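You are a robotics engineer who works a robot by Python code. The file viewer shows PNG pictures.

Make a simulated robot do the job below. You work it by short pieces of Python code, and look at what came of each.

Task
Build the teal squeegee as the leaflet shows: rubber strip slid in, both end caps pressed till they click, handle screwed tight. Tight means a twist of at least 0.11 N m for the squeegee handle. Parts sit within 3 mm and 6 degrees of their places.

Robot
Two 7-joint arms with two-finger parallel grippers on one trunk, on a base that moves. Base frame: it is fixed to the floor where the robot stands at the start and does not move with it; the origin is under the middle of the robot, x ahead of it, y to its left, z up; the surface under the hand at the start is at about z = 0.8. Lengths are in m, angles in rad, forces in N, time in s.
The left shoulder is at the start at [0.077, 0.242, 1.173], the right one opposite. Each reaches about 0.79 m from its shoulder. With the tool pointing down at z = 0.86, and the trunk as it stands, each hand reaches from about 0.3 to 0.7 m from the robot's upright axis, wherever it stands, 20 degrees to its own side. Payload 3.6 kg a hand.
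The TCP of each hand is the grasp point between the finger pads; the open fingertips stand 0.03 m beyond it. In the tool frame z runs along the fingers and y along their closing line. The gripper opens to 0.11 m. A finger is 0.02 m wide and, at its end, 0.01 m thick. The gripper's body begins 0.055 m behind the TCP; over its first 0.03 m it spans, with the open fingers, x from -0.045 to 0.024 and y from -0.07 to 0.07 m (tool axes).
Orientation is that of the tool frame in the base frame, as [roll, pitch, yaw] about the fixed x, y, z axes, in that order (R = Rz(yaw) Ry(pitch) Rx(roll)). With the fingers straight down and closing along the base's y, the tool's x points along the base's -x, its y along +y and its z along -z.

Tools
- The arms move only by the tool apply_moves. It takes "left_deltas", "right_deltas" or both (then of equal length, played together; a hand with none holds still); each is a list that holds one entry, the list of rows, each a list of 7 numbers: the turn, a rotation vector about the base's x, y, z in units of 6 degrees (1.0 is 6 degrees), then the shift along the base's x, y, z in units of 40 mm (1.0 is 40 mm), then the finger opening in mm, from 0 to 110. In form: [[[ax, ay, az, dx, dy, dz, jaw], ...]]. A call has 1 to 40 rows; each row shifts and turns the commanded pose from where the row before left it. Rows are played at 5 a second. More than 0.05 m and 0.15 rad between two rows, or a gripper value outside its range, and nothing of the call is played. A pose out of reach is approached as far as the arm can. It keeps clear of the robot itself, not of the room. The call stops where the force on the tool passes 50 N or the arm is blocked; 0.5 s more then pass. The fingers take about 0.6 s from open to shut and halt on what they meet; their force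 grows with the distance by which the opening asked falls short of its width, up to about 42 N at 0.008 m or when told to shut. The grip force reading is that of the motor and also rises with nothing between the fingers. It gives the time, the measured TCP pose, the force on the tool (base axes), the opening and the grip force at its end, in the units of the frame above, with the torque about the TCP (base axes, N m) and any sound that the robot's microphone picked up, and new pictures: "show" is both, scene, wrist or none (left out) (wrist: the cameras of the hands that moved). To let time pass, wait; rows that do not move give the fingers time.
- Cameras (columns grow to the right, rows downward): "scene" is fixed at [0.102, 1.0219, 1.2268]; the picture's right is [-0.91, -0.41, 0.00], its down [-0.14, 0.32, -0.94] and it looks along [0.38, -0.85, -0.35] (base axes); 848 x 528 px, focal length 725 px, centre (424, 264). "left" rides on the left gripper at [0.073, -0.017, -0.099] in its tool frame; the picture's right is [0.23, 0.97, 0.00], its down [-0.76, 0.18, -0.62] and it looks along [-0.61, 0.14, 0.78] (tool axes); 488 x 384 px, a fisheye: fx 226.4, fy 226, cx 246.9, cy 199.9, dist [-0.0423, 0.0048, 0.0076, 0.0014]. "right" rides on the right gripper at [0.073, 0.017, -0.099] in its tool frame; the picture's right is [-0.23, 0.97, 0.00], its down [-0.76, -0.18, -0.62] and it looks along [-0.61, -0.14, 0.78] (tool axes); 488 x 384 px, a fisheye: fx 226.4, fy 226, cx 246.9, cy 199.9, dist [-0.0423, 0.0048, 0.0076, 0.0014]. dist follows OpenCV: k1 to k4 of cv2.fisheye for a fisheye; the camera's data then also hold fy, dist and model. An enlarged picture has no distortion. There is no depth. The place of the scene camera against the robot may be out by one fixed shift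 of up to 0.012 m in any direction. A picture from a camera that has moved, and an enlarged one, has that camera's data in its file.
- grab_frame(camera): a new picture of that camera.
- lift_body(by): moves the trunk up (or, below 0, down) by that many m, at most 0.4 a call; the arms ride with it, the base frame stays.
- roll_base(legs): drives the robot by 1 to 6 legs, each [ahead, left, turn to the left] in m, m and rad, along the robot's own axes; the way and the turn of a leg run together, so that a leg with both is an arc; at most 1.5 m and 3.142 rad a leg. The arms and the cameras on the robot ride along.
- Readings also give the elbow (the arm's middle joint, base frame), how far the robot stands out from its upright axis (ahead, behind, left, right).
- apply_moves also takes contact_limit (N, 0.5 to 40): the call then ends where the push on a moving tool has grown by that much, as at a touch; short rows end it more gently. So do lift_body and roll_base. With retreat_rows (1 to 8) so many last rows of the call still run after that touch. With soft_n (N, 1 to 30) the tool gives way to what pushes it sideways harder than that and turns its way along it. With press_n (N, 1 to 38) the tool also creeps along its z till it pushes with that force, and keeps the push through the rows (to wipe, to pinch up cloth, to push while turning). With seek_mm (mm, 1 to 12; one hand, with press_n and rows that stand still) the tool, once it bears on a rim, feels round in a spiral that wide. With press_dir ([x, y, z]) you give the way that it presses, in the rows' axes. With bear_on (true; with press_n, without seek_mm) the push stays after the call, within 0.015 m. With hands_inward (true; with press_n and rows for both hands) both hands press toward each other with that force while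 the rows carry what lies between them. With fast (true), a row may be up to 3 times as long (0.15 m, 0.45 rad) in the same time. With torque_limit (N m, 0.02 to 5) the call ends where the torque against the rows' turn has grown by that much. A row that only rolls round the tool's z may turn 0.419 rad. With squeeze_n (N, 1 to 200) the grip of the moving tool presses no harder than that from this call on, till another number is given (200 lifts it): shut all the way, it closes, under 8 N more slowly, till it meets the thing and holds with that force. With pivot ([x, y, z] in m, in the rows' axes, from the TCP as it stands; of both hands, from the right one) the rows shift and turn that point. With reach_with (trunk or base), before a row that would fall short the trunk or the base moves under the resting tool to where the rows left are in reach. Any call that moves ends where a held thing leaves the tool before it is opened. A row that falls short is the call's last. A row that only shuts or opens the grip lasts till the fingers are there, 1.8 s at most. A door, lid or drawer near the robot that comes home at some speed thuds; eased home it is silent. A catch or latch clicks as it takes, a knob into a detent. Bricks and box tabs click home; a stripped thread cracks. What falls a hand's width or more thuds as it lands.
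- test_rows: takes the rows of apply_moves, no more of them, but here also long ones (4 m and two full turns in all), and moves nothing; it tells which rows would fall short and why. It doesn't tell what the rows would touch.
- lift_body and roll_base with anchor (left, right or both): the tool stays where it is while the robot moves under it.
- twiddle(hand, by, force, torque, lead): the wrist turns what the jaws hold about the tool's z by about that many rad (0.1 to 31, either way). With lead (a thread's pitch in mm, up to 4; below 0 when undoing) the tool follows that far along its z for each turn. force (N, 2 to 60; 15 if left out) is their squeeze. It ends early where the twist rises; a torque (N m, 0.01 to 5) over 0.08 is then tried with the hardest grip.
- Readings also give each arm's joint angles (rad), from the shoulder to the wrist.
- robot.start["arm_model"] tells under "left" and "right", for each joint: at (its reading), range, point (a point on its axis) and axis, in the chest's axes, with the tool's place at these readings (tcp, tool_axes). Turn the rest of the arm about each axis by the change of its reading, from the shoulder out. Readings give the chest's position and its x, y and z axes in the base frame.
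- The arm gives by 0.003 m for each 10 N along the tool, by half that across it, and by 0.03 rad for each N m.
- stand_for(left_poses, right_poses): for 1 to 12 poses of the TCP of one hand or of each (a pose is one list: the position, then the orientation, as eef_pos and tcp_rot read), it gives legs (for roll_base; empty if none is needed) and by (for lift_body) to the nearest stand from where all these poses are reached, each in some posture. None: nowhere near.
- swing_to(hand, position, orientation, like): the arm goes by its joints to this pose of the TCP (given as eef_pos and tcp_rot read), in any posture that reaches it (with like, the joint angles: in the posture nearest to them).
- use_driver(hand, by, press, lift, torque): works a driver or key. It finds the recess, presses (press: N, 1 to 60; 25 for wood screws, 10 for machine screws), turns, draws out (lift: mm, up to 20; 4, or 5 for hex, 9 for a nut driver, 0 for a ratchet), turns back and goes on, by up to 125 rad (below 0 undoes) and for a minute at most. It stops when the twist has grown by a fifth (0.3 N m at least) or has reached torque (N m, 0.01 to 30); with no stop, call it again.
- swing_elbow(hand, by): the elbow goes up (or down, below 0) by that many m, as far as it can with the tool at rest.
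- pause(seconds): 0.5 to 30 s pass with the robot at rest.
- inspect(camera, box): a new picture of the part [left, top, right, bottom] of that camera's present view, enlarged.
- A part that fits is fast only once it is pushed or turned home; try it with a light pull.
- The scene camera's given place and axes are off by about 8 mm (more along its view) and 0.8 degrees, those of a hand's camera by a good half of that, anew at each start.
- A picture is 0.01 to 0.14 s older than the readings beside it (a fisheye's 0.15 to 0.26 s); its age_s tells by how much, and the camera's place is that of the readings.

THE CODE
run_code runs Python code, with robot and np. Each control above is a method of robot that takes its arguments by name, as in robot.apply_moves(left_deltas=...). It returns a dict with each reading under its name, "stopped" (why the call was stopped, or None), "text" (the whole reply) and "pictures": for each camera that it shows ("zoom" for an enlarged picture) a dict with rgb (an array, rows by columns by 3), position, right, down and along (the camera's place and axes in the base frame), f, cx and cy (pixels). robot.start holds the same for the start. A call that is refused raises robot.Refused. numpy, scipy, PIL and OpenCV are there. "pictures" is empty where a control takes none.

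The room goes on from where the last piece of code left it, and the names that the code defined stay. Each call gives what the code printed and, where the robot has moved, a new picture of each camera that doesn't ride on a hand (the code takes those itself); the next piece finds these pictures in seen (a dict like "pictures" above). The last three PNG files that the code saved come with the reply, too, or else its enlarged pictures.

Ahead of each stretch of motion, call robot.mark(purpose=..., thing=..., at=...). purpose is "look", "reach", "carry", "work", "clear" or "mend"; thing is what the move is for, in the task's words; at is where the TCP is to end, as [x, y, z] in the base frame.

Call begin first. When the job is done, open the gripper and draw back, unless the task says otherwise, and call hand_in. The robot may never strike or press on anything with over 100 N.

Request:
begin()

```text
The code runs in /workdir/runs/start0.
clock: 0.0
left_eef_pos: [0.3112, 0.4945, 1.07]
left_tcp_rot: [-3.14, -0.001, -3.04]
left_ft_force: [-1.0, 0.7, 0.9]
left_torque: [-0.01, 0.03, 0.0]
left_opening: 0.1102
left_grasp_force: 0.0
left_joint angles: [1.569, -0.073, 1.134, 2.077, 0.344, 2.714, 0.098]
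left_elbow: [0.3885, 0.2443, 1.1369]
right_eef_pos: [0.3237, 0.0709, 1.0758]
right_tcp_rot: [3.141, -0.003, -3.041]
right_ft_force: [-0.3, 0.7, -0.6]
right_torque: [-0.02, 0.01, 0.04]
right_opening: 0.11
right_grasp_force: 0.0
right_joint angles: [2.009, 0.005, -1.504, 1.847, -1.888, 1.894, -2.0]
right_elbow: [0.3769, -0.214, 1.2606]
trunk travel left (down, up): [-0.289, 0.474]
robot x, y, heading: [-0.0003, -0.0013, 0.0]
stands out: [0.453, 0.308, 0.565, 0.296]
chest position: [0.0575, 0.0002, 1.1767]
chest axes: [[0.9874, 0.0, -0.1582], [0.0, 1.0, -0.0002], [0.1582, 0.0002, 0.9874]]
at 0 s; pictures: scene
```

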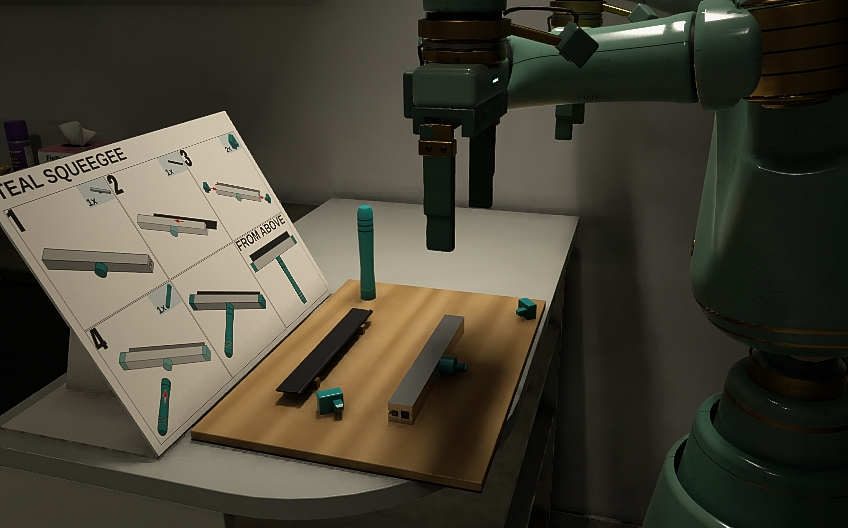

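```python
from PIL import Image
import json
print(robot.start.keys())
print(robot.start['arm_model'])
def sv(p,name,sc=1):
    im=Image.fromarray(p['rgb'].astype(np.uint8))
    if sc!=1: im=im.resize((int(im.width*sc),int(im.height*sc)),Image.LANCZOS)
    im.save(name)
r=robot.inspect(camera='scene',box=[0,100,340,460]); sv(r['pictures']['zoom'],'a.png'); print(r['text']); print({k:v for k,v in r['pictures']['zoom'].items() if k!='rgb'}, r['pictures']['zoom']['rgb'].shape)
r=robot.inspect(camera='scene',box=[260,280,480,440]); sv(r['pictures']['zoom'],'b.png')
r=robot.inspect(camera='scene',box=[330,190,560,340]); sv(r['pictures']['zoom'],'c.png')
```

```text
dict_keys(['stopped', 'text', 'clock', 'left_eef_pos', 'left_tcp_rot', 'left_ft_force', 'left_torque', 'left_opening', 'left_grasp_force', 'left_joint angles', 'left_elbow', 'right_eef_pos', 'right_tcp_rot', 'right_ft_force', 'right_torque', 'right_opening', 'right_grasp_force', 'right_joint angles', 'right_elbow', 'trunk travel left (down, up)', 'robot x, y, heading', 'stands out', 'chest position', 'chest axes', 'pictures', 'arm_model'])
{'left': {'at': [1.56905, -0.07348, 1.13394, 2.07729, 0.34453, 2.71451, 0.09774], 'range': [[-1.15192, 2.96706], [-0.40143, 2.56563], [-2.56563, 2.56563], [0.03491, 2.51327], [-2.86234, 2.86234], [-2.86234, 2.86234], [-3.00197, 3.00197]], 'point': [[0.0193, 0.1735, 0.0002], [0.0193, 0.2415, 0.0002], [0.1127, 0.2346, 0.0001], [0.3324, 0.245, 0.0122], [0.3196, 0.332, 0.0523], [0.2363, 0.4937, 0.1249], [0.2451, 0.4937, 0.0706]], 'axis': [[0.0, -1.0, -0.0002], [0.0012, -0.0002, 1.0], [-0.9973, 0.0734, 0.0012], [-0.0299, -0.4221, 0.9061], [0.4252, -0.8257, -0.3706], [-0.0763, -0.8665, 0.4934], [-0.1582, -0.0011, 0.9874]], 'slides': [False, False, False, False, False, False, False], 'tcp':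 [0.2664, 0.4939, -0.0627], 'tool_axes': [[-0.9824, -0.1007, -0.1575], [-0.0996, 0.9949, -0.0149], [0.1582, 0.0011, -0.9874]]}, 'right': {'at': [2.00957, 0.00541, -1.50378, 1.84656, -1.88862, 1.89298, -1.99962], 'range': [[-1.15192, 2.96706], [-0.40143, 2.56563], [-2.56563, 2.56563], [0.03491, 2.51327], [-2.86234, 2.86234], [-2.86234, 2.86234], [-3.00197, 3.00197]], 'point': [[0.0193, -0.1739, 0.0002], [0.0193, -0.2419, 0.0001], [0.1041, -0.2424, 0.04], [0.301, -0.2145, 0.1347], [0.3014, -0.1181, 0.142], [0.2487, 0.0702, 0.1312], [0.2573, 0.0702, 0.0769]], 'axis': [[0.0, -1.0, -0.0002], [0.4253, 0.0002, -0.9051], [0.9051, -0.0054, 0.4253], [-0.4246, -0.0672, 0.9029], [-0.2693, 0.9615, -0.0551], [-0.7308, 0.2798, -0.6226], [0.1571, 0.0006, -0.9876]], 'slides': [False, False, False, False, False, False, False], 'tcp': [0.2785, 0.0703, -0.0564], 'tool_axes': [[-0.9826, -0.0999, -0.1564], [-0.0987, 0.995, -0.0151], [0.1571, 0.0006, -0.9876]]}}
1.47 times; it has an f, cx and cy of its own
{'position': array([0.102 , 1.0219, 1.2268]), 'right': array([-0.913 , -0.4079,  0.    ]), 'down': array([-0.1438,  0.3219, -0.9358]), 'along': array([ 0.3817, -0.8544, -0.3525]), 'f': 1063.8, 'cx': 621.9, 'cy': 240.5, 'age_s': 0.039} (528, 848, 3)
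at 0 s; pictures: a.png, b.png, c.png
```

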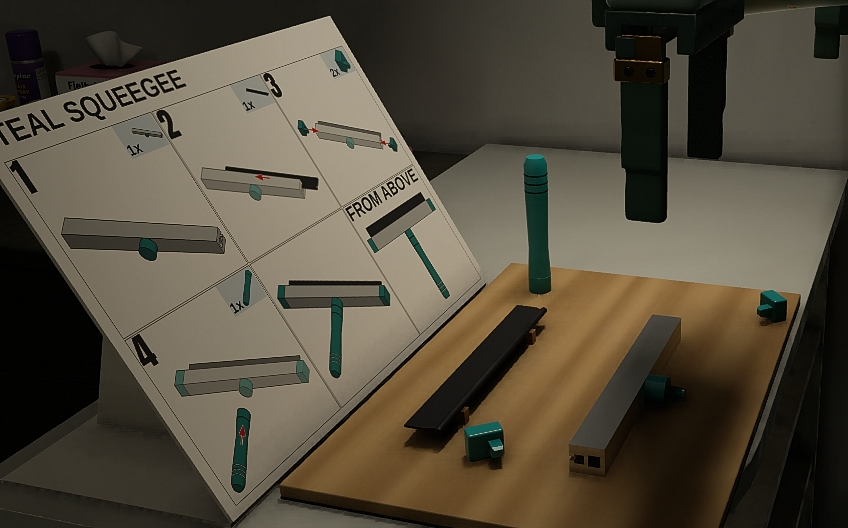

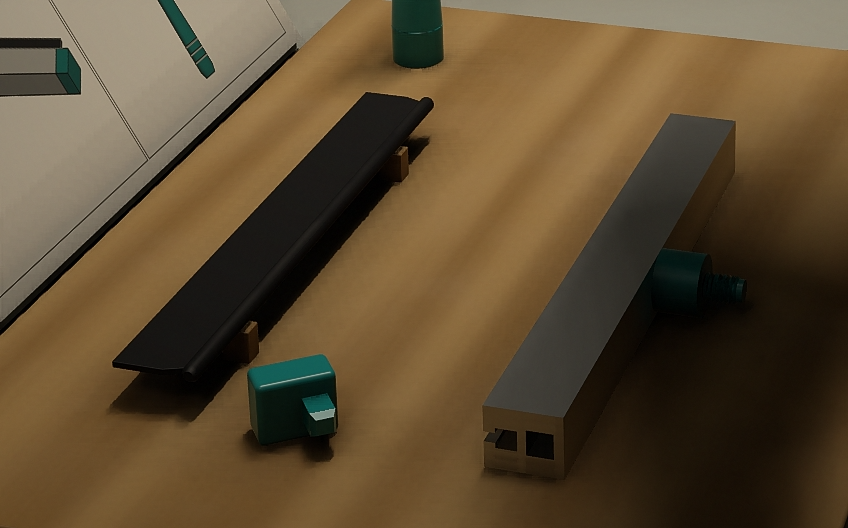

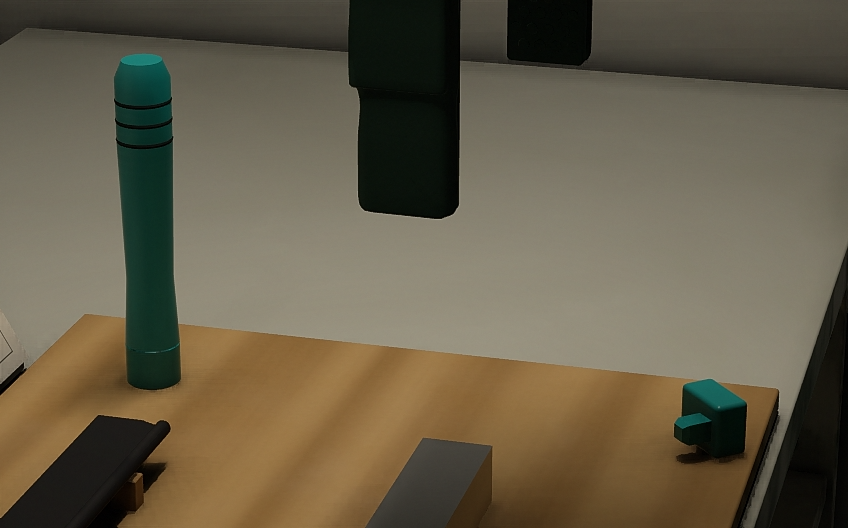

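```python
def gam(p,name,g=0.6,sc=1):
    a=(255*(p['rgb']/255.)**g).astype(np.uint8)
    im=Image.fromarray(a)
    if sc!=1: im=im.resize((int(im.width*sc),int(im.height*sc)),Image.LANCZOS)
    im.save(name)
r=robot.inspect(camera='scene',box=[110,130,310,260]); gam(r['pictures']['zoom'],'a.png',0.7,1.5)
L0=robot.grab_frame(camera='left')['pictures']['left']; gam(L0,'b.png',0.7,2)
R0=robot.grab_frame(camera='right')['pictures']['right']; gam(R0,'c.png',0.7,2)
print({k:v for k,v in L0.items() if k!='rgb'})
print({k:v for k,v in R0.items() if k!='rgb'})
```

```text
{'position': array([0.2395, 0.4692, 1.1689]), 'right': array([-3.249e-01,  9.457e-01,  4.000e-04]), 'down': array([0.7401, 0.2541, 0.6226]), 'along': array([ 0.5888,  0.2026, -0.7825]), 'f': 226.4, 'cx': 246.9, 'cy': 199.9, 'fy': 226.0, 'dist': array([-0.0423,  0.0048,  0.0076,  0.0014]), 'model': 'fisheye', 'age_s': 0.176}
{'position': array([0.2486, 0.0809, 1.1739]), 'right': array([0.1273, 0.9919, 0.0013]), 'down': array([ 0.777 , -0.1006,  0.6214]), 'along': array([ 0.6164, -0.0781, -0.7835]), 'f': 226.4, 'cx': 246.9, 'cy': 199.9, 'fy': 226.0, 'dist': array([-0.0423,  0.0048,  0.0076,  0.0014]), 'model': 'fisheye', 'age_s': 0.225}
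at 0 s; pictures: a.png, b.png, c.png
```

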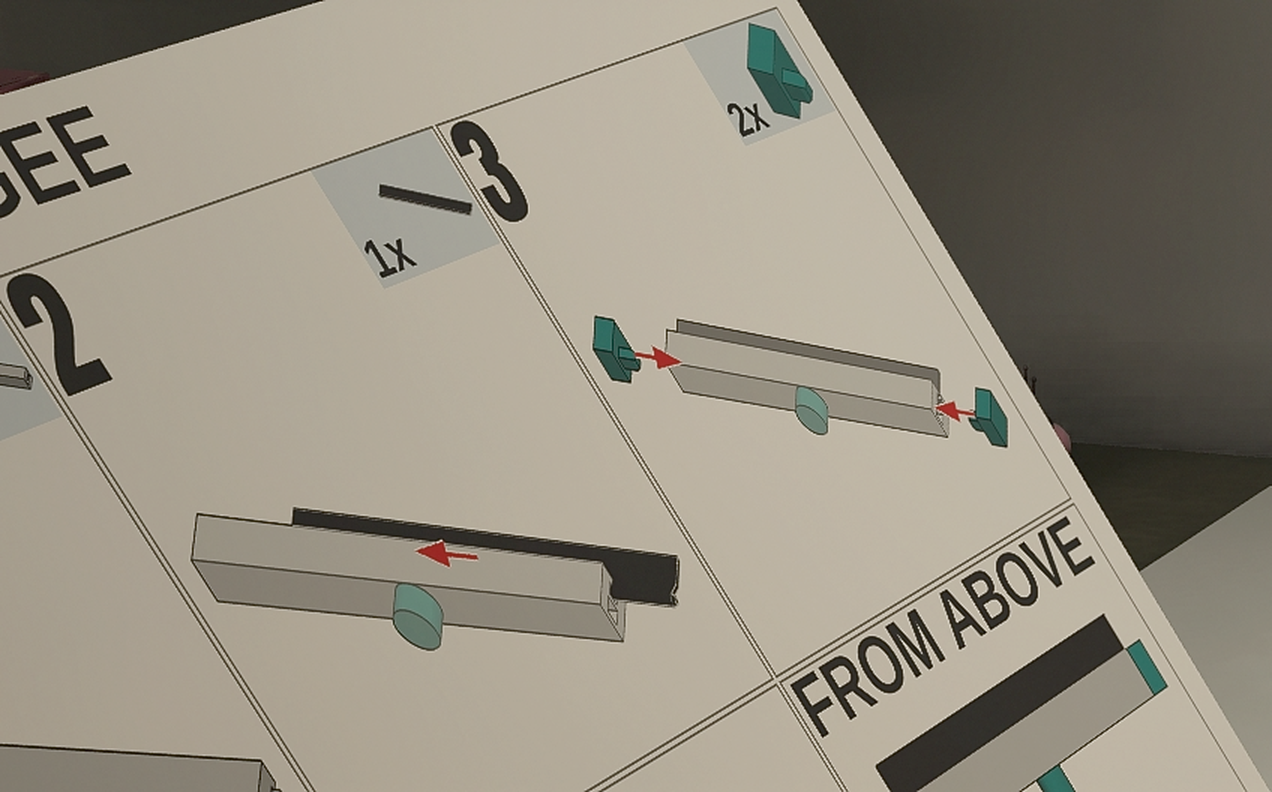

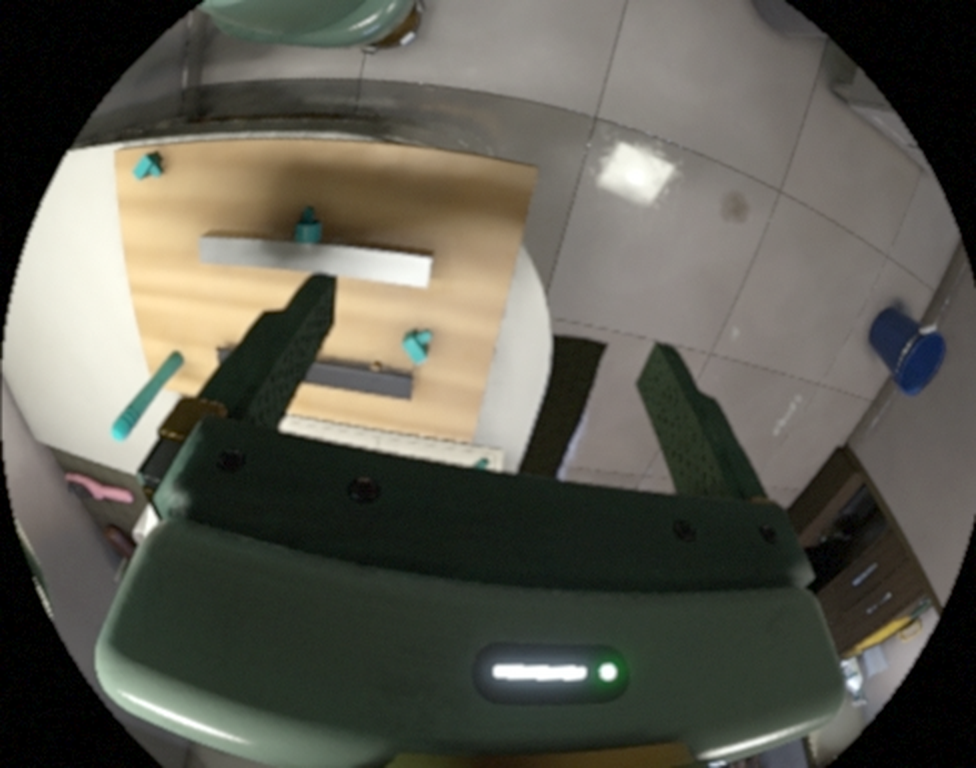

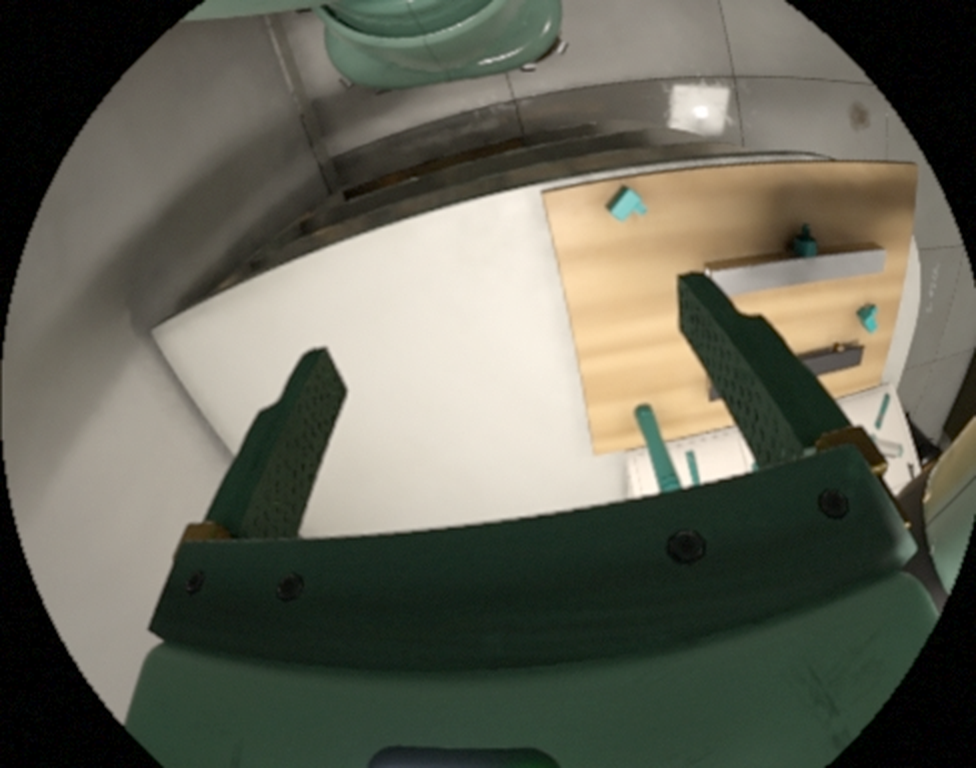

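```python
Z={}
def zoom(cam,box,key,name=None,g=0.7,sc=1):
    r=robot.inspect(camera=cam,box=box); p=r['pictures']['zoom']; Z[key]=p
    if name: gam(p,name,g,sc)
    print(key,r['text'],p['rgb'].shape,{k:v for k,v in p.items() if k!='rgb'})
    return p
zoom('left',[50,60,250,230],'l0','a.png',0.8,2)
zoom('right',[280,70,470,230],'r0','b.png',0.8,2)
zoom('scene',[370,380,440,430],'s_end','c.png',0.5,1.5)
```

```text
l0 1.34 times; it has an f, cx and cy of its own (488, 488, 3) {'position': array([0.2395, 0.4692, 1.1689]), 'right': array([-3.249e-01,  9.457e-01,  4.000e-04]), 'down': array([0.7401, 0.2541, 0.6226]), 'along': array([ 0.5888,  0.2026, -0.7825]), 'f': 303.4, 'cx': 483.0, 'cy': 386.7, 'age_s': 0.176}
r0 0.91 times; it has an f, cx and cy of its own (488, 488, 3) {'position': array([0.2486, 0.0809, 1.1739]), 'right': array([0.1273, 0.9919, 0.0013]), 'down': array([ 0.777 , -0.1006,  0.6214]), 'along': array([ 0.6164, -0.0781, -0.7835]), 'f': 206.4, 'cx': 45.2, 'cy': 442.5, 'age_s': 0.225}
s_end 10.56 times; it has an f, cx and cy of its own (528, 848, 3) {'position': array([0.102 , 1.0219, 1.2268]), 'right': array([-0.913 , -0.4079,  0.    ]), 'down': array([-0.1438,  0.3219, -0.9358]), 'along': array([ 0.3817, -0.8544, -0.3525]), 'f': 7659.5, 'cx': 624.6, 'cy': -1225.0, 'age_s': 0.039}
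at 0 s; pictures: a.png, b.png, c.png
```

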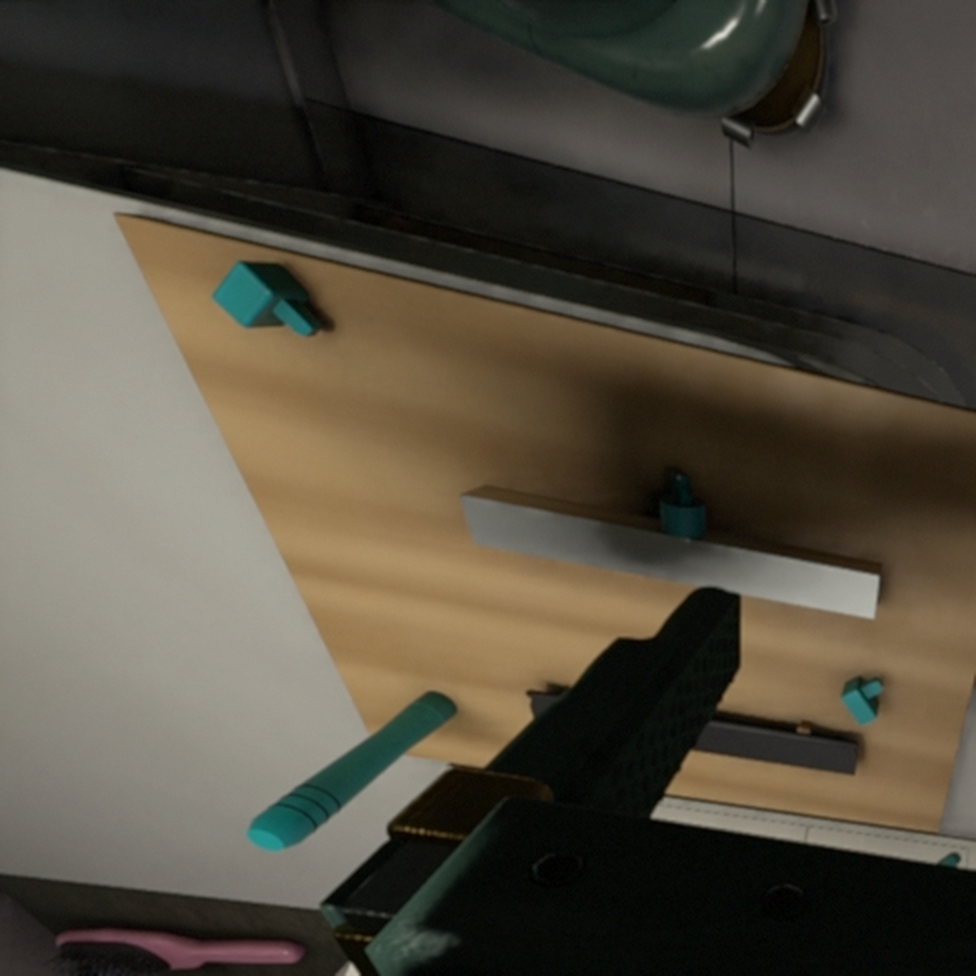

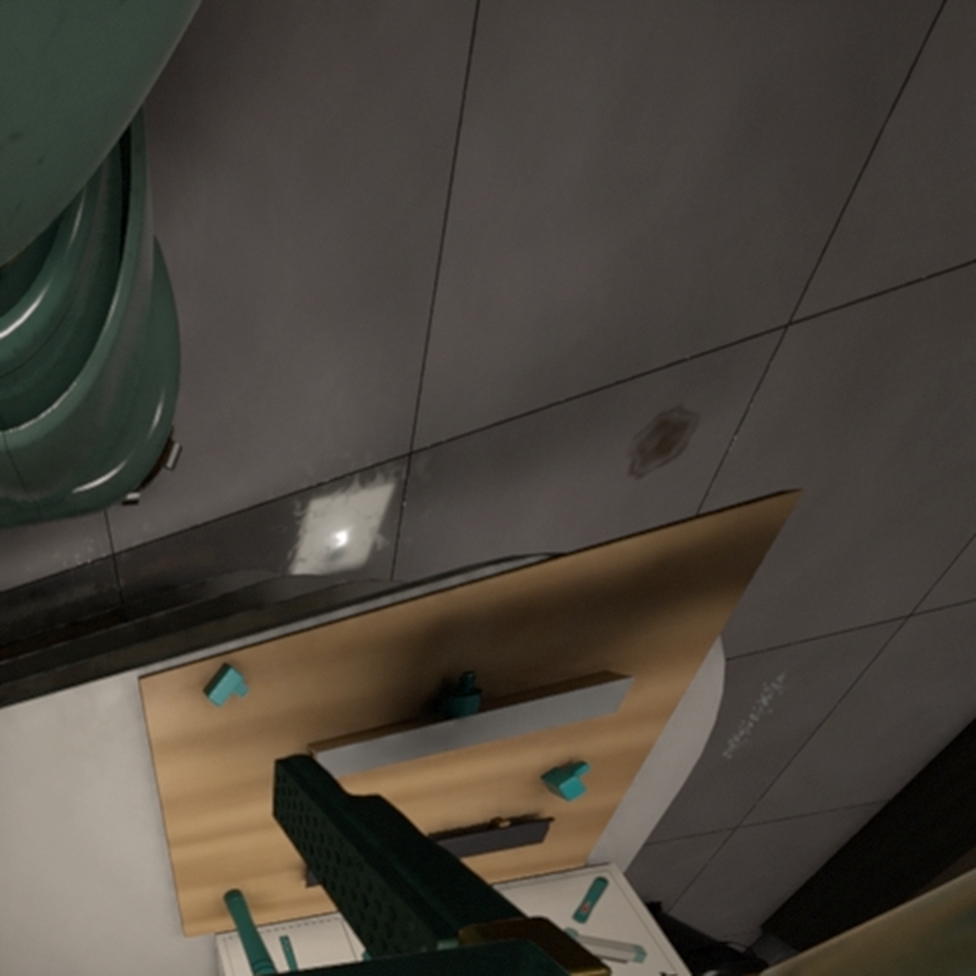

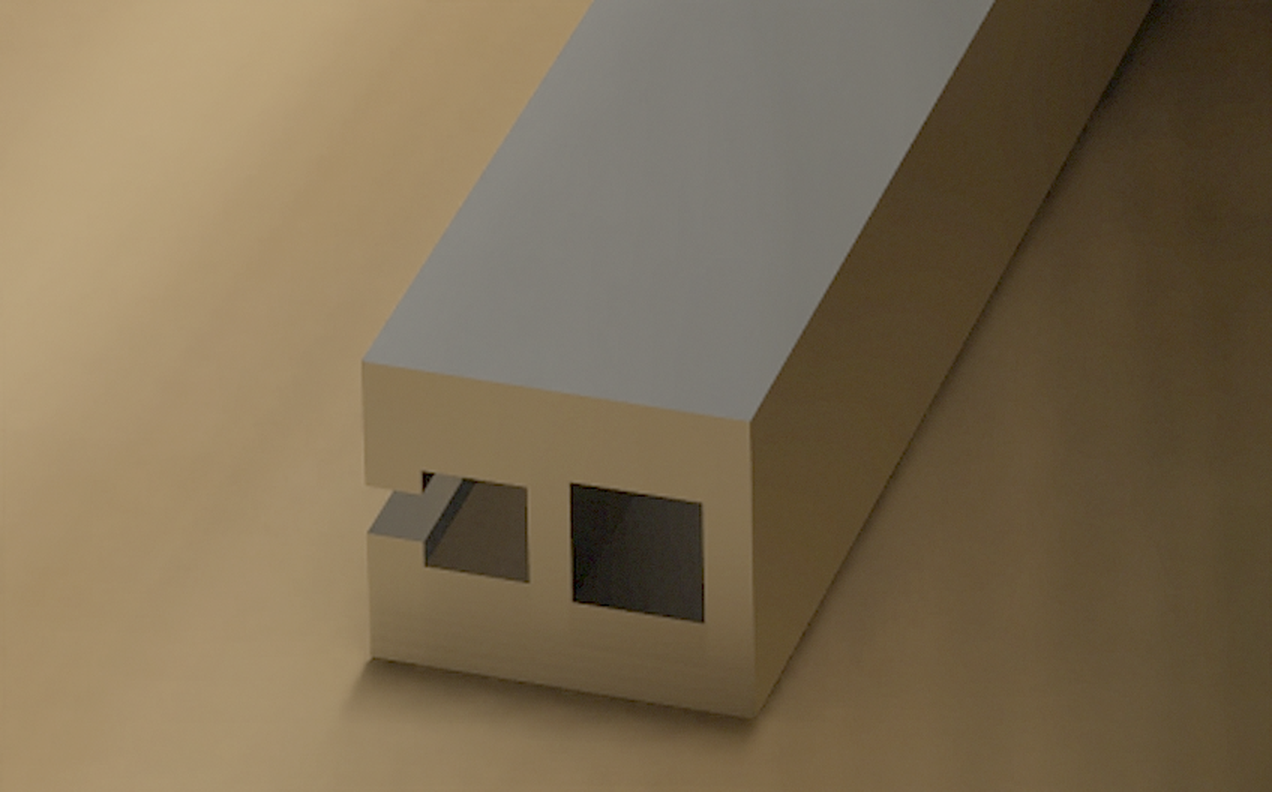

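```python
zoom('scene',[268,355,358,425],'s_strip','a.png',0.45,1.5)
zoom('scene',[335,280,395,345],'s_strip2','b.png',0.45,1.5)
zoom('scene',[425,335,485,385],'s_stud','c.png',0.45,1.5)
```

```text
s_strip 7.54 times; it has an f, cx and cy of its own (528, 848, 3) {'position': array([0.102 , 1.0219, 1.2268]), 'right': array([-0.913 , -0.4079,  0.    ]), 'down': array([-0.1438,  0.3219, -0.9358]), 'along': array([ 0.3817, -0.8544, -0.3525]), 'f': 5471.1, 'cx': 1261.3, 'cy': -686.4, 'age_s': 0.039}
s_strip2 8.12 times; it has an f, cx and cy of its own (528, 848, 3) {'position': array([0.102 , 1.0219, 1.2268]), 'right': array([-0.913 , -0.4079,  0.    ]), 'down': array([-0.1438,  0.3219, -0.9358]), 'along': array([ 0.3817, -0.8544, -0.3525]), 'f': 5891.9, 'cx': 903.3, 'cy': -130.0, 'age_s': 0.039}
s_stud 10.56 times; it has an f, cx and cy of its own (528, 848, 3) {'position': array([0.102 , 1.0219, 1.2268]), 'right': array([-0.913 , -0.4079,  0.    ]), 'down': array([-0.1438,  0.3219, -0.9358]), 'along': array([ 0.3817, -0.8544, -0.3525]), 'f': 7659.5, 'cx': 96.6, 'cy': -749.8, 'age_s': 0.039}
at 0 s; pictures: a.png, b.png, c.png
```

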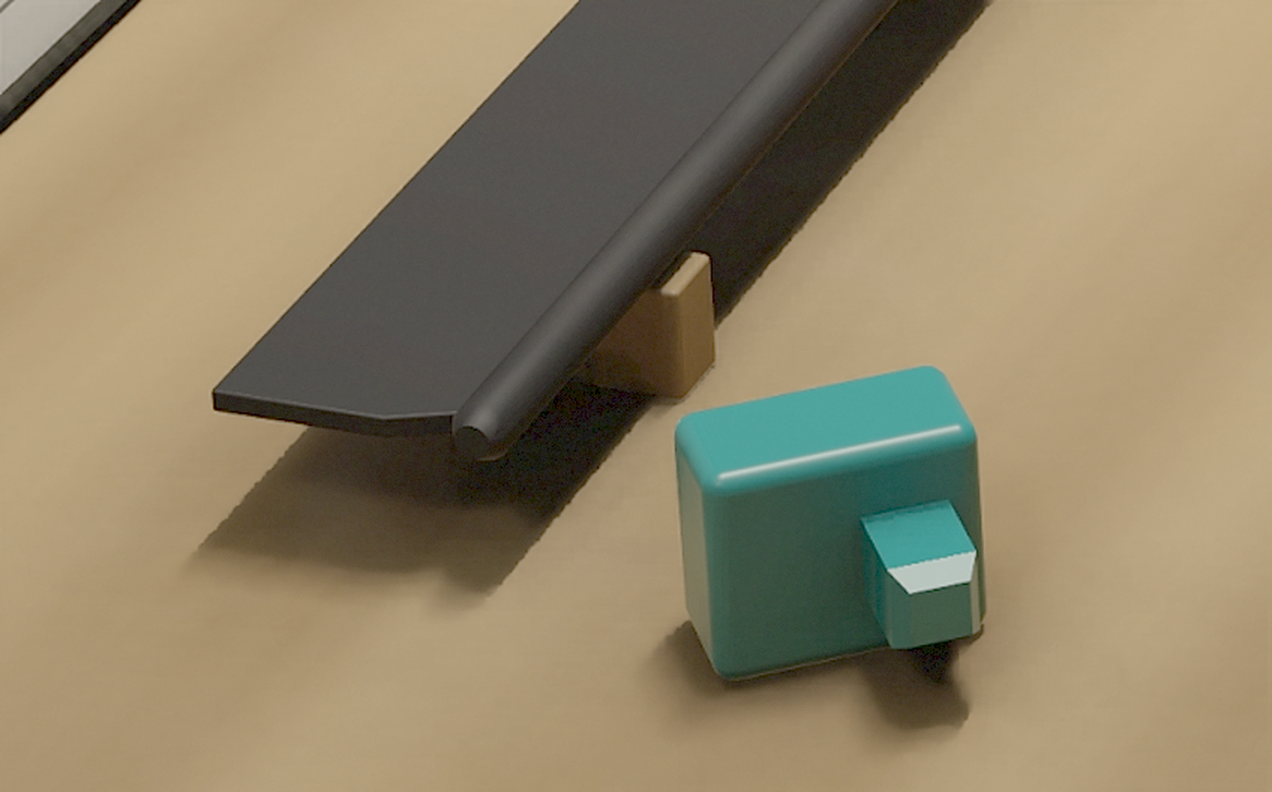

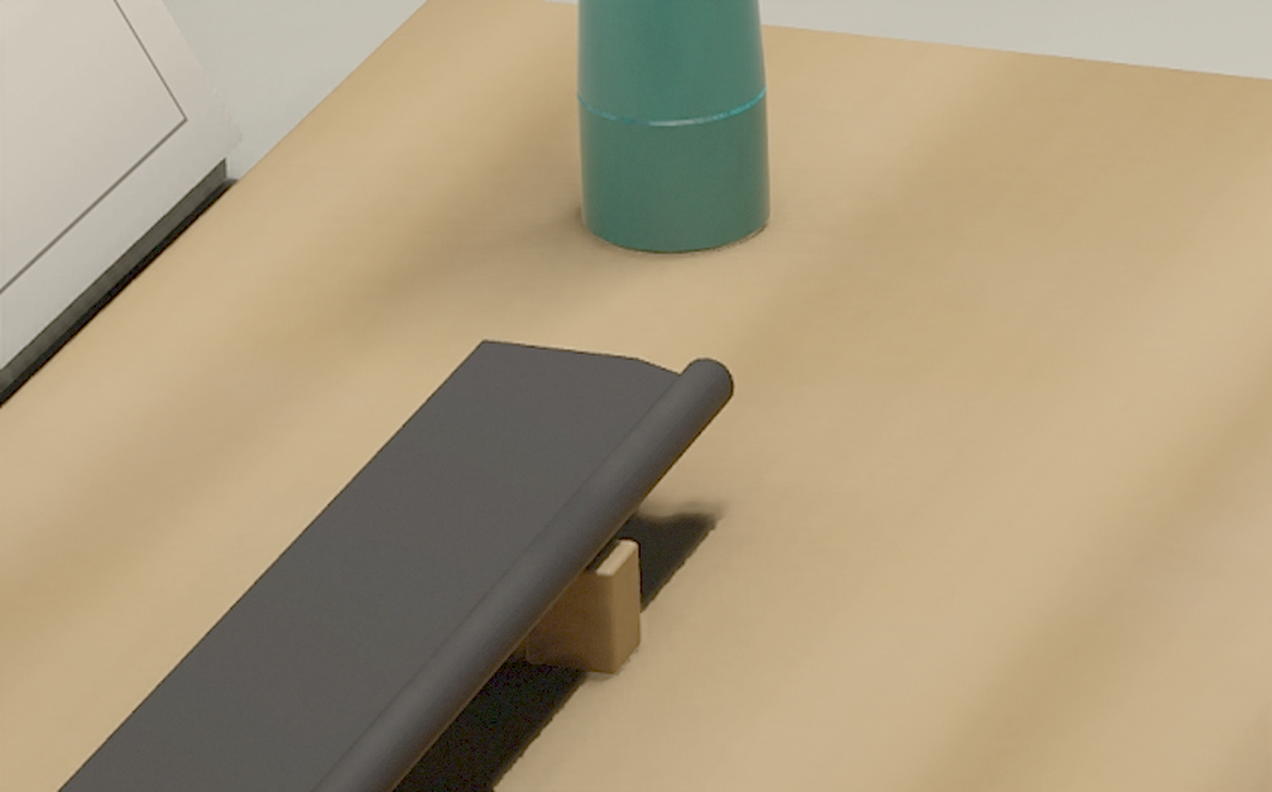

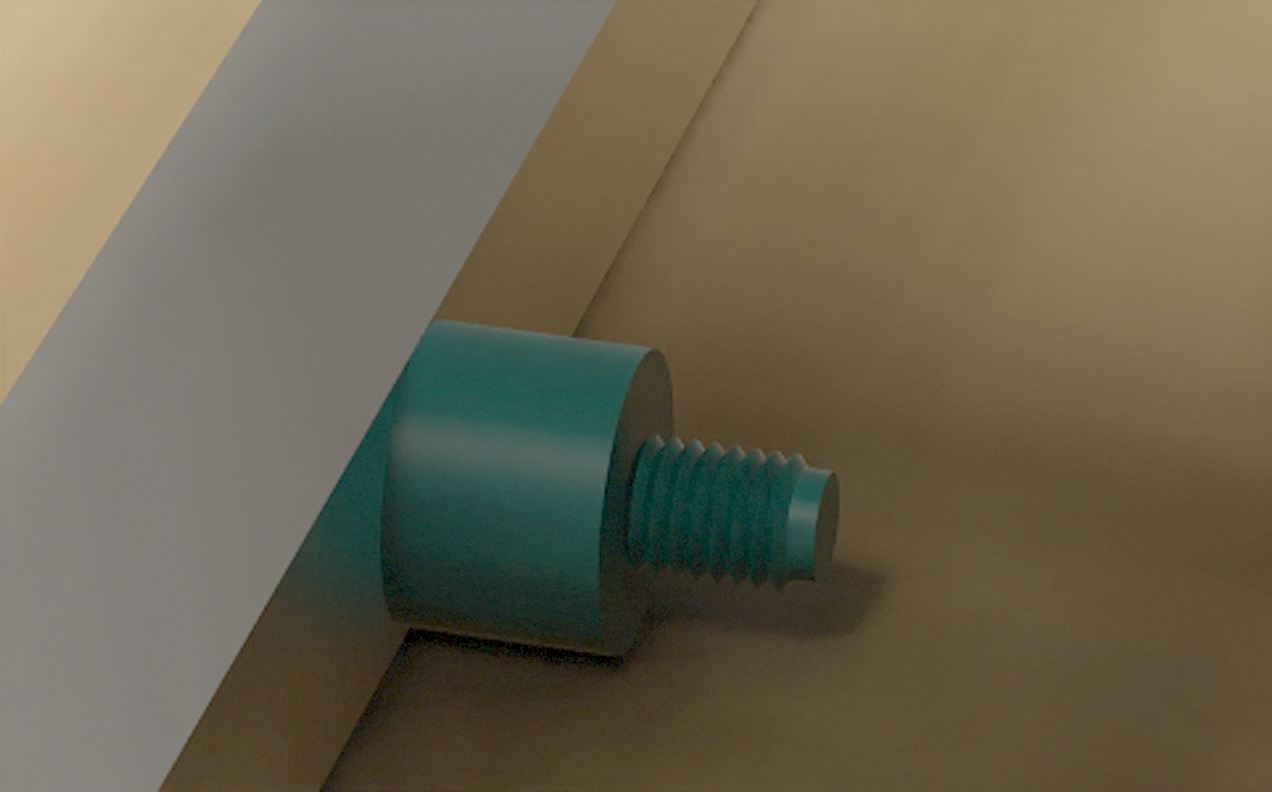

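```python
zoom('scene',[495,285,555,330],'s_cap2','a.png',0.5,1.5)
zoom('scene',[80,260,290,460],'s_leaf','b.png',0.7,1.5)
zoom('scene',[20,230,170,300],'s_leaf1','c.png',0.7,1.5)
```

```text
s_cap2 11.73 times; it has an f, cx and cy of its own (528, 848, 3) {'position': array([0.102 , 1.0219, 1.2268]), 'right': array([-0.913 , -0.4079,  0.    ]), 'down': array([-0.1438,  0.3219, -0.9358]), 'along': array([ 0.3817, -0.8544, -0.3525]), 'f': 8510.6, 'cx': -761.1, 'cy': -246.4, 'age_s': 0.039}
s_leaf 2.64 times; it has an f, cx and cy of its own (528, 848, 3) {'position': array([0.102 , 1.0219, 1.2268]), 'right': array([-0.913 , -0.4079,  0.    ]), 'down': array([-0.1438,  0.3219, -0.9358]), 'along': array([ 0.3817, -0.8544, -0.3525]), 'f': 1914.9, 'cx': 1055.0, 'cy': 10.6, 'age_s': 0.039}
s_leaf1 5.65 times; it has an f, cx and cy of its own (528, 848, 3) {'position': array([0.102 , 1.0219, 1.2268]), 'right': array([-0.913 , -0.4079,  0.    ]), 'down': array([-0.1438,  0.3219, -0.9358]), 'along': array([ 0.3817, -0.8544, -0.3525]), 'f': 4100.6, 'cx': 2283.9, 'cy': 258.3, 'age_s': 0.039}
at 0 s; pictures: a.png, b.png, c.png
```

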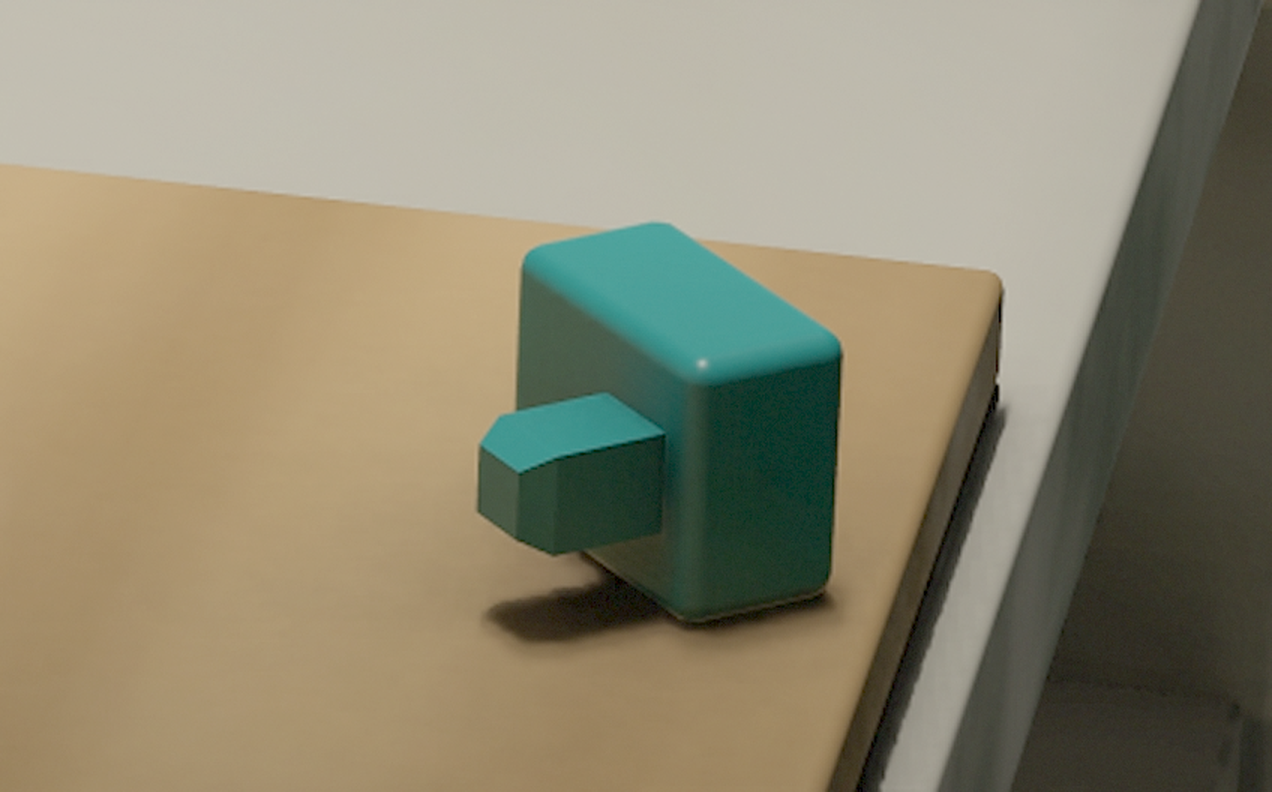

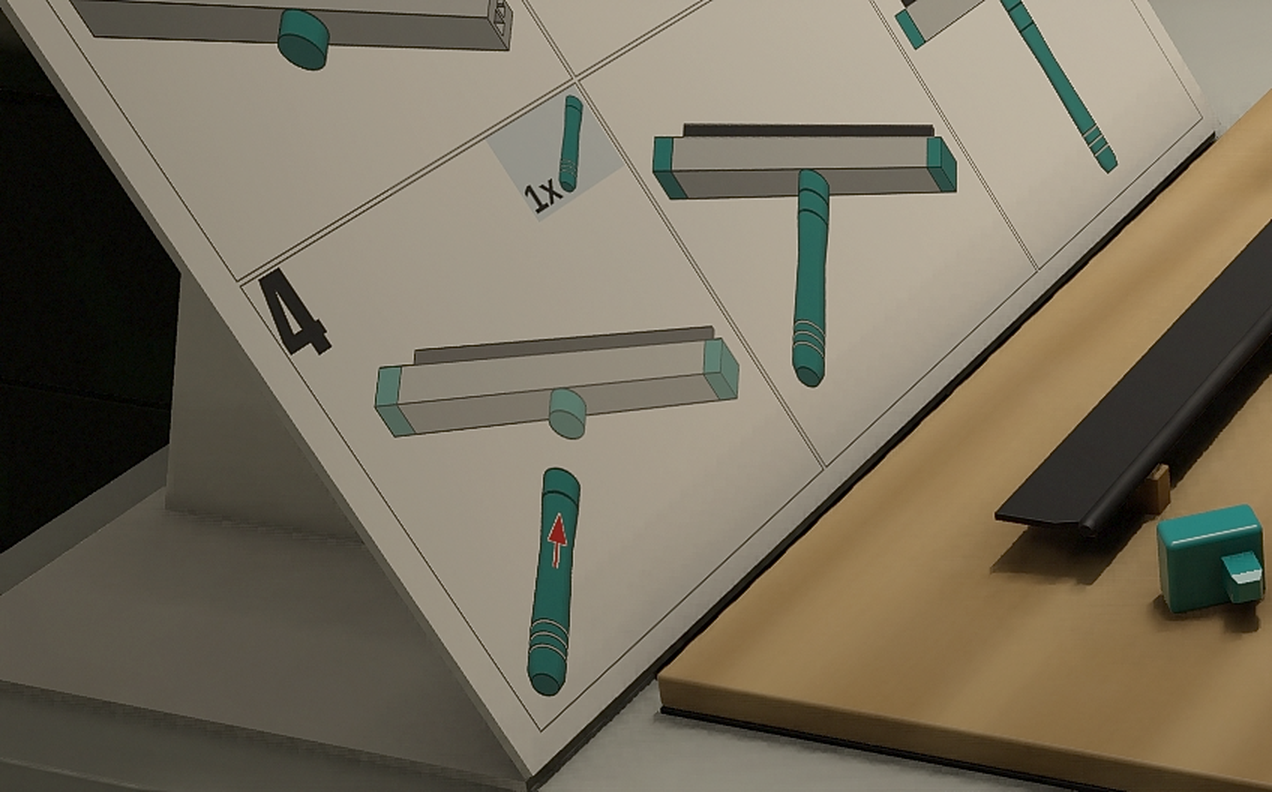

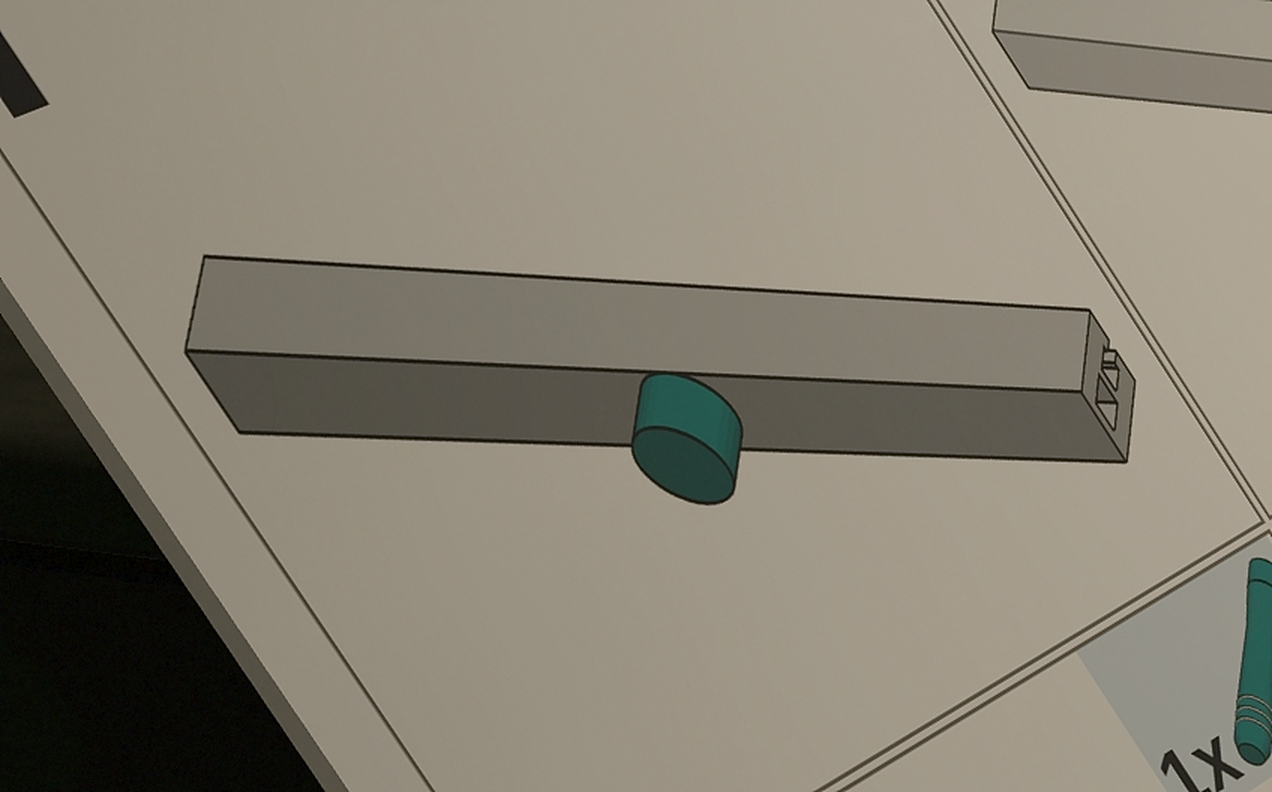

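```python
import cv2
from scipy.spatial.transform import Rotation as Rot
np.set_printoptions(precision=4,suppress=True,linewidth=160)
def ray(p,u,v,sc=1):
    u=(u+0.5)/sc-0.5; v=(v+0.5)/sc-0.5
    if p.get('model')=='fisheye':
        K=np.array([[p['f'],0,p['cx']],[0,p['fy'],p['cy']],[0,0,1.]])
        x,y=cv2.fisheye.undistortPoints(np.array([[[u,v]]],float),K,np.array(p['dist'],float))[0,0]
    else:
        x=(u-p['cx'])/p['f']; y=(v-p['cy'])/p['f']
    d=np.array(p['along'])+x*np.array(p['right'])+y*np.array(p['down'])
    return np.array(p['position'],float),d/np.linalg.norm(d)
def proj(p,X,sc=1):
    d=np.array(X,float)-p['position']
    c=np.array([d@p['right'],d@p['down'],d@p['along']])
    if p.get('model')=='fisheye':
        r=np.hypot(c[0],c[1]); th=np.arctan2(r,c[2]); k=p['dist']
        td=th*(1+k[0]*th**2+k[1]*th**4+k[2]*th**6+k[3]*th**8)
        uv=np.array([p['f']*td*c[0]/r+p['cx'],p['fy']*td*c[1]/r+p['cy']])
    else: uv=np.array([p['f']*c[0]/c[2]+p['cx'],p['f']*c[1]/c[2]+p['cy']])
    return (uv+0.5)*sc-0.5
def tri(*rays):
    A=np.zeros((3,3));b=np.zeros(3)
    for o,d in rays:
        M=np.eye(3)-np.outer(d,d);A+=M;b+=M@o
    X=np.linalg.solve(A,b)
    return X,[round(float(np.linalg.norm(np.cross(X-o,d)))*1000,1) for o,d in rays]
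def onz(r,z):
    o,d=r; return o+d*(z-o[2])/d[2]
print('chan left top far', tri(ray(Z['l0'],876,617,2),ray(Z['r0'],619,711,2),ray(Z['s_end'],363,360,1.5)))
print('chan left top near', tri(ray(Z['l0'],880,574,2),ray(Z['r0'],633,677,2),ray(Z['s_end'],750,421,1.5)))
print('chan left top near LR', tri(ray(Z['l0'],880,574,2),ray(Z['r0'],633,677,2)))
print('board corner', tri(ray(Z['l0'],115,213,2),ray(Z['r0'],139,678,2),ray(Z['s_cap2'],1000,272,1.5)))
print('board corner LR', tri(ray(Z['l0'],115,213,2),ray(Z['r0'],139,678,2)))
```

```text
chan left top far (array([0.3902, 0.4677, 0.8462]), [1.6, 0.2, 1.5])
chan left top near (array([0.3659, 0.4635, 0.8453]), [1.7, 0.1, 1.7])
chan left top near LR (array([0.3669, 0.464 , 0.8451]), [0.8, 0.8])
board corner (array([0.3281, 0.1117, 0.8203]), [7.9, 2.9, 6.0])
board corner LR (array([0.3317, 0.1103, 0.8097]), [3.0, 3.0])
at 0 s; pictures: none, as the robot has not moved
```

```python
def zat(cam,X,h,key,quiet=True):
    p=robot.grab_frame(camera=cam)['pictures'][cam]
    u,v=proj(p,X)
    H,W=p['rgb'].shape[:2]
    hy=h if cam!='scene' else h*528/848
    box=[int(round(max(0,u-h))),int(round(max(0,v-hy))),int(round(min(W,u+h))),int(round(min(H,v+hy)))]
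    r=robot.inspect(camera=cam,box=box); Z[key]=r['pictures']['zoom']
    if not quiet: print(key,box,r['text'])
    return Z[key]
def tile(keys,name,g=0.6,sc=1.5,cols=2):
    ims=[(255*(Z[k]['rgb']/255.)**g).astype(np.uint8) for k in keys]
    ims=[cv2.resize(a,None,fx=sc,fy=sc,interpolation=cv2.INTER_CUBIC) for a in ims]
    h,w=ims[0].shape[:2]; rows=(len(ims)+cols-1)//cols
    out=np.zeros((h*rows,w*cols,3),np.uint8)
    for i,a in enumerate(ims): out[(i//cols)*h:(i//cols+1)*h,(i%cols)*w:(i%cols+1)*w]=a
    Image.fromarray(out).save(name)
for n,(u,v) in dict(chR=(470,515),chL=(877,595),capL=(862,700),capR=(262,295),stL=(856,755),stR=(535,700),hb=(437,708),stud=(682,505)).items():
    print(n,onz(ray(Z['l0'],u,v,2),0.835))
zat('left',[0.38,0.465,0.84],22,'l_chL',False)
zat('left',[0.415,0.235,0.84],22,'l_chR',False)
zat('right',[0.38,0.465,0.84],16,'r_chL',False)
zat('right',[0.415,0.235,0.84],22,'r_chR',False)
tile(['l_chL','l_chR'],'a.png'); tile(['r_chL','r_chR'],'b.png')
zat('scene',[0.415,0.235,0.84],40,'s_chR',False); gam(Z['s_chR'],'c.png',0.6,1.5)
```

```text
chR [0.4111 0.2528 0.835 ]
chL [0.3841 0.4651 0.835 ]
capL [0.4552 0.4726 0.835 ]
capR [0.3396 0.1821 0.835 ]
stL [0.4997 0.4786 0.835 ]
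stR [0.5233 0.2744 0.835 ]
hb [0.5504 0.2139 0.835 ]
stud [0.3698 0.3577 0.835 ]
l_chL [193, 113, 237, 157] 8.04 times; it has an f, cx and cy of its own
l_chR [70, 103, 114, 147] 4.83 times; it has an f, cx and cy of its own
r_chL [424, 114, 456, 146] 4.58 times; it has an f, cx and cy of its own
r_chR [326, 124, 370, 168] 7.78 times; it has an f, cx and cy of its own
s_chR [412, 289, 492, 339] 10.56 times; it has an f, cx and cy of its own
at 0 s; pictures: a.png, b.png, c.png
```

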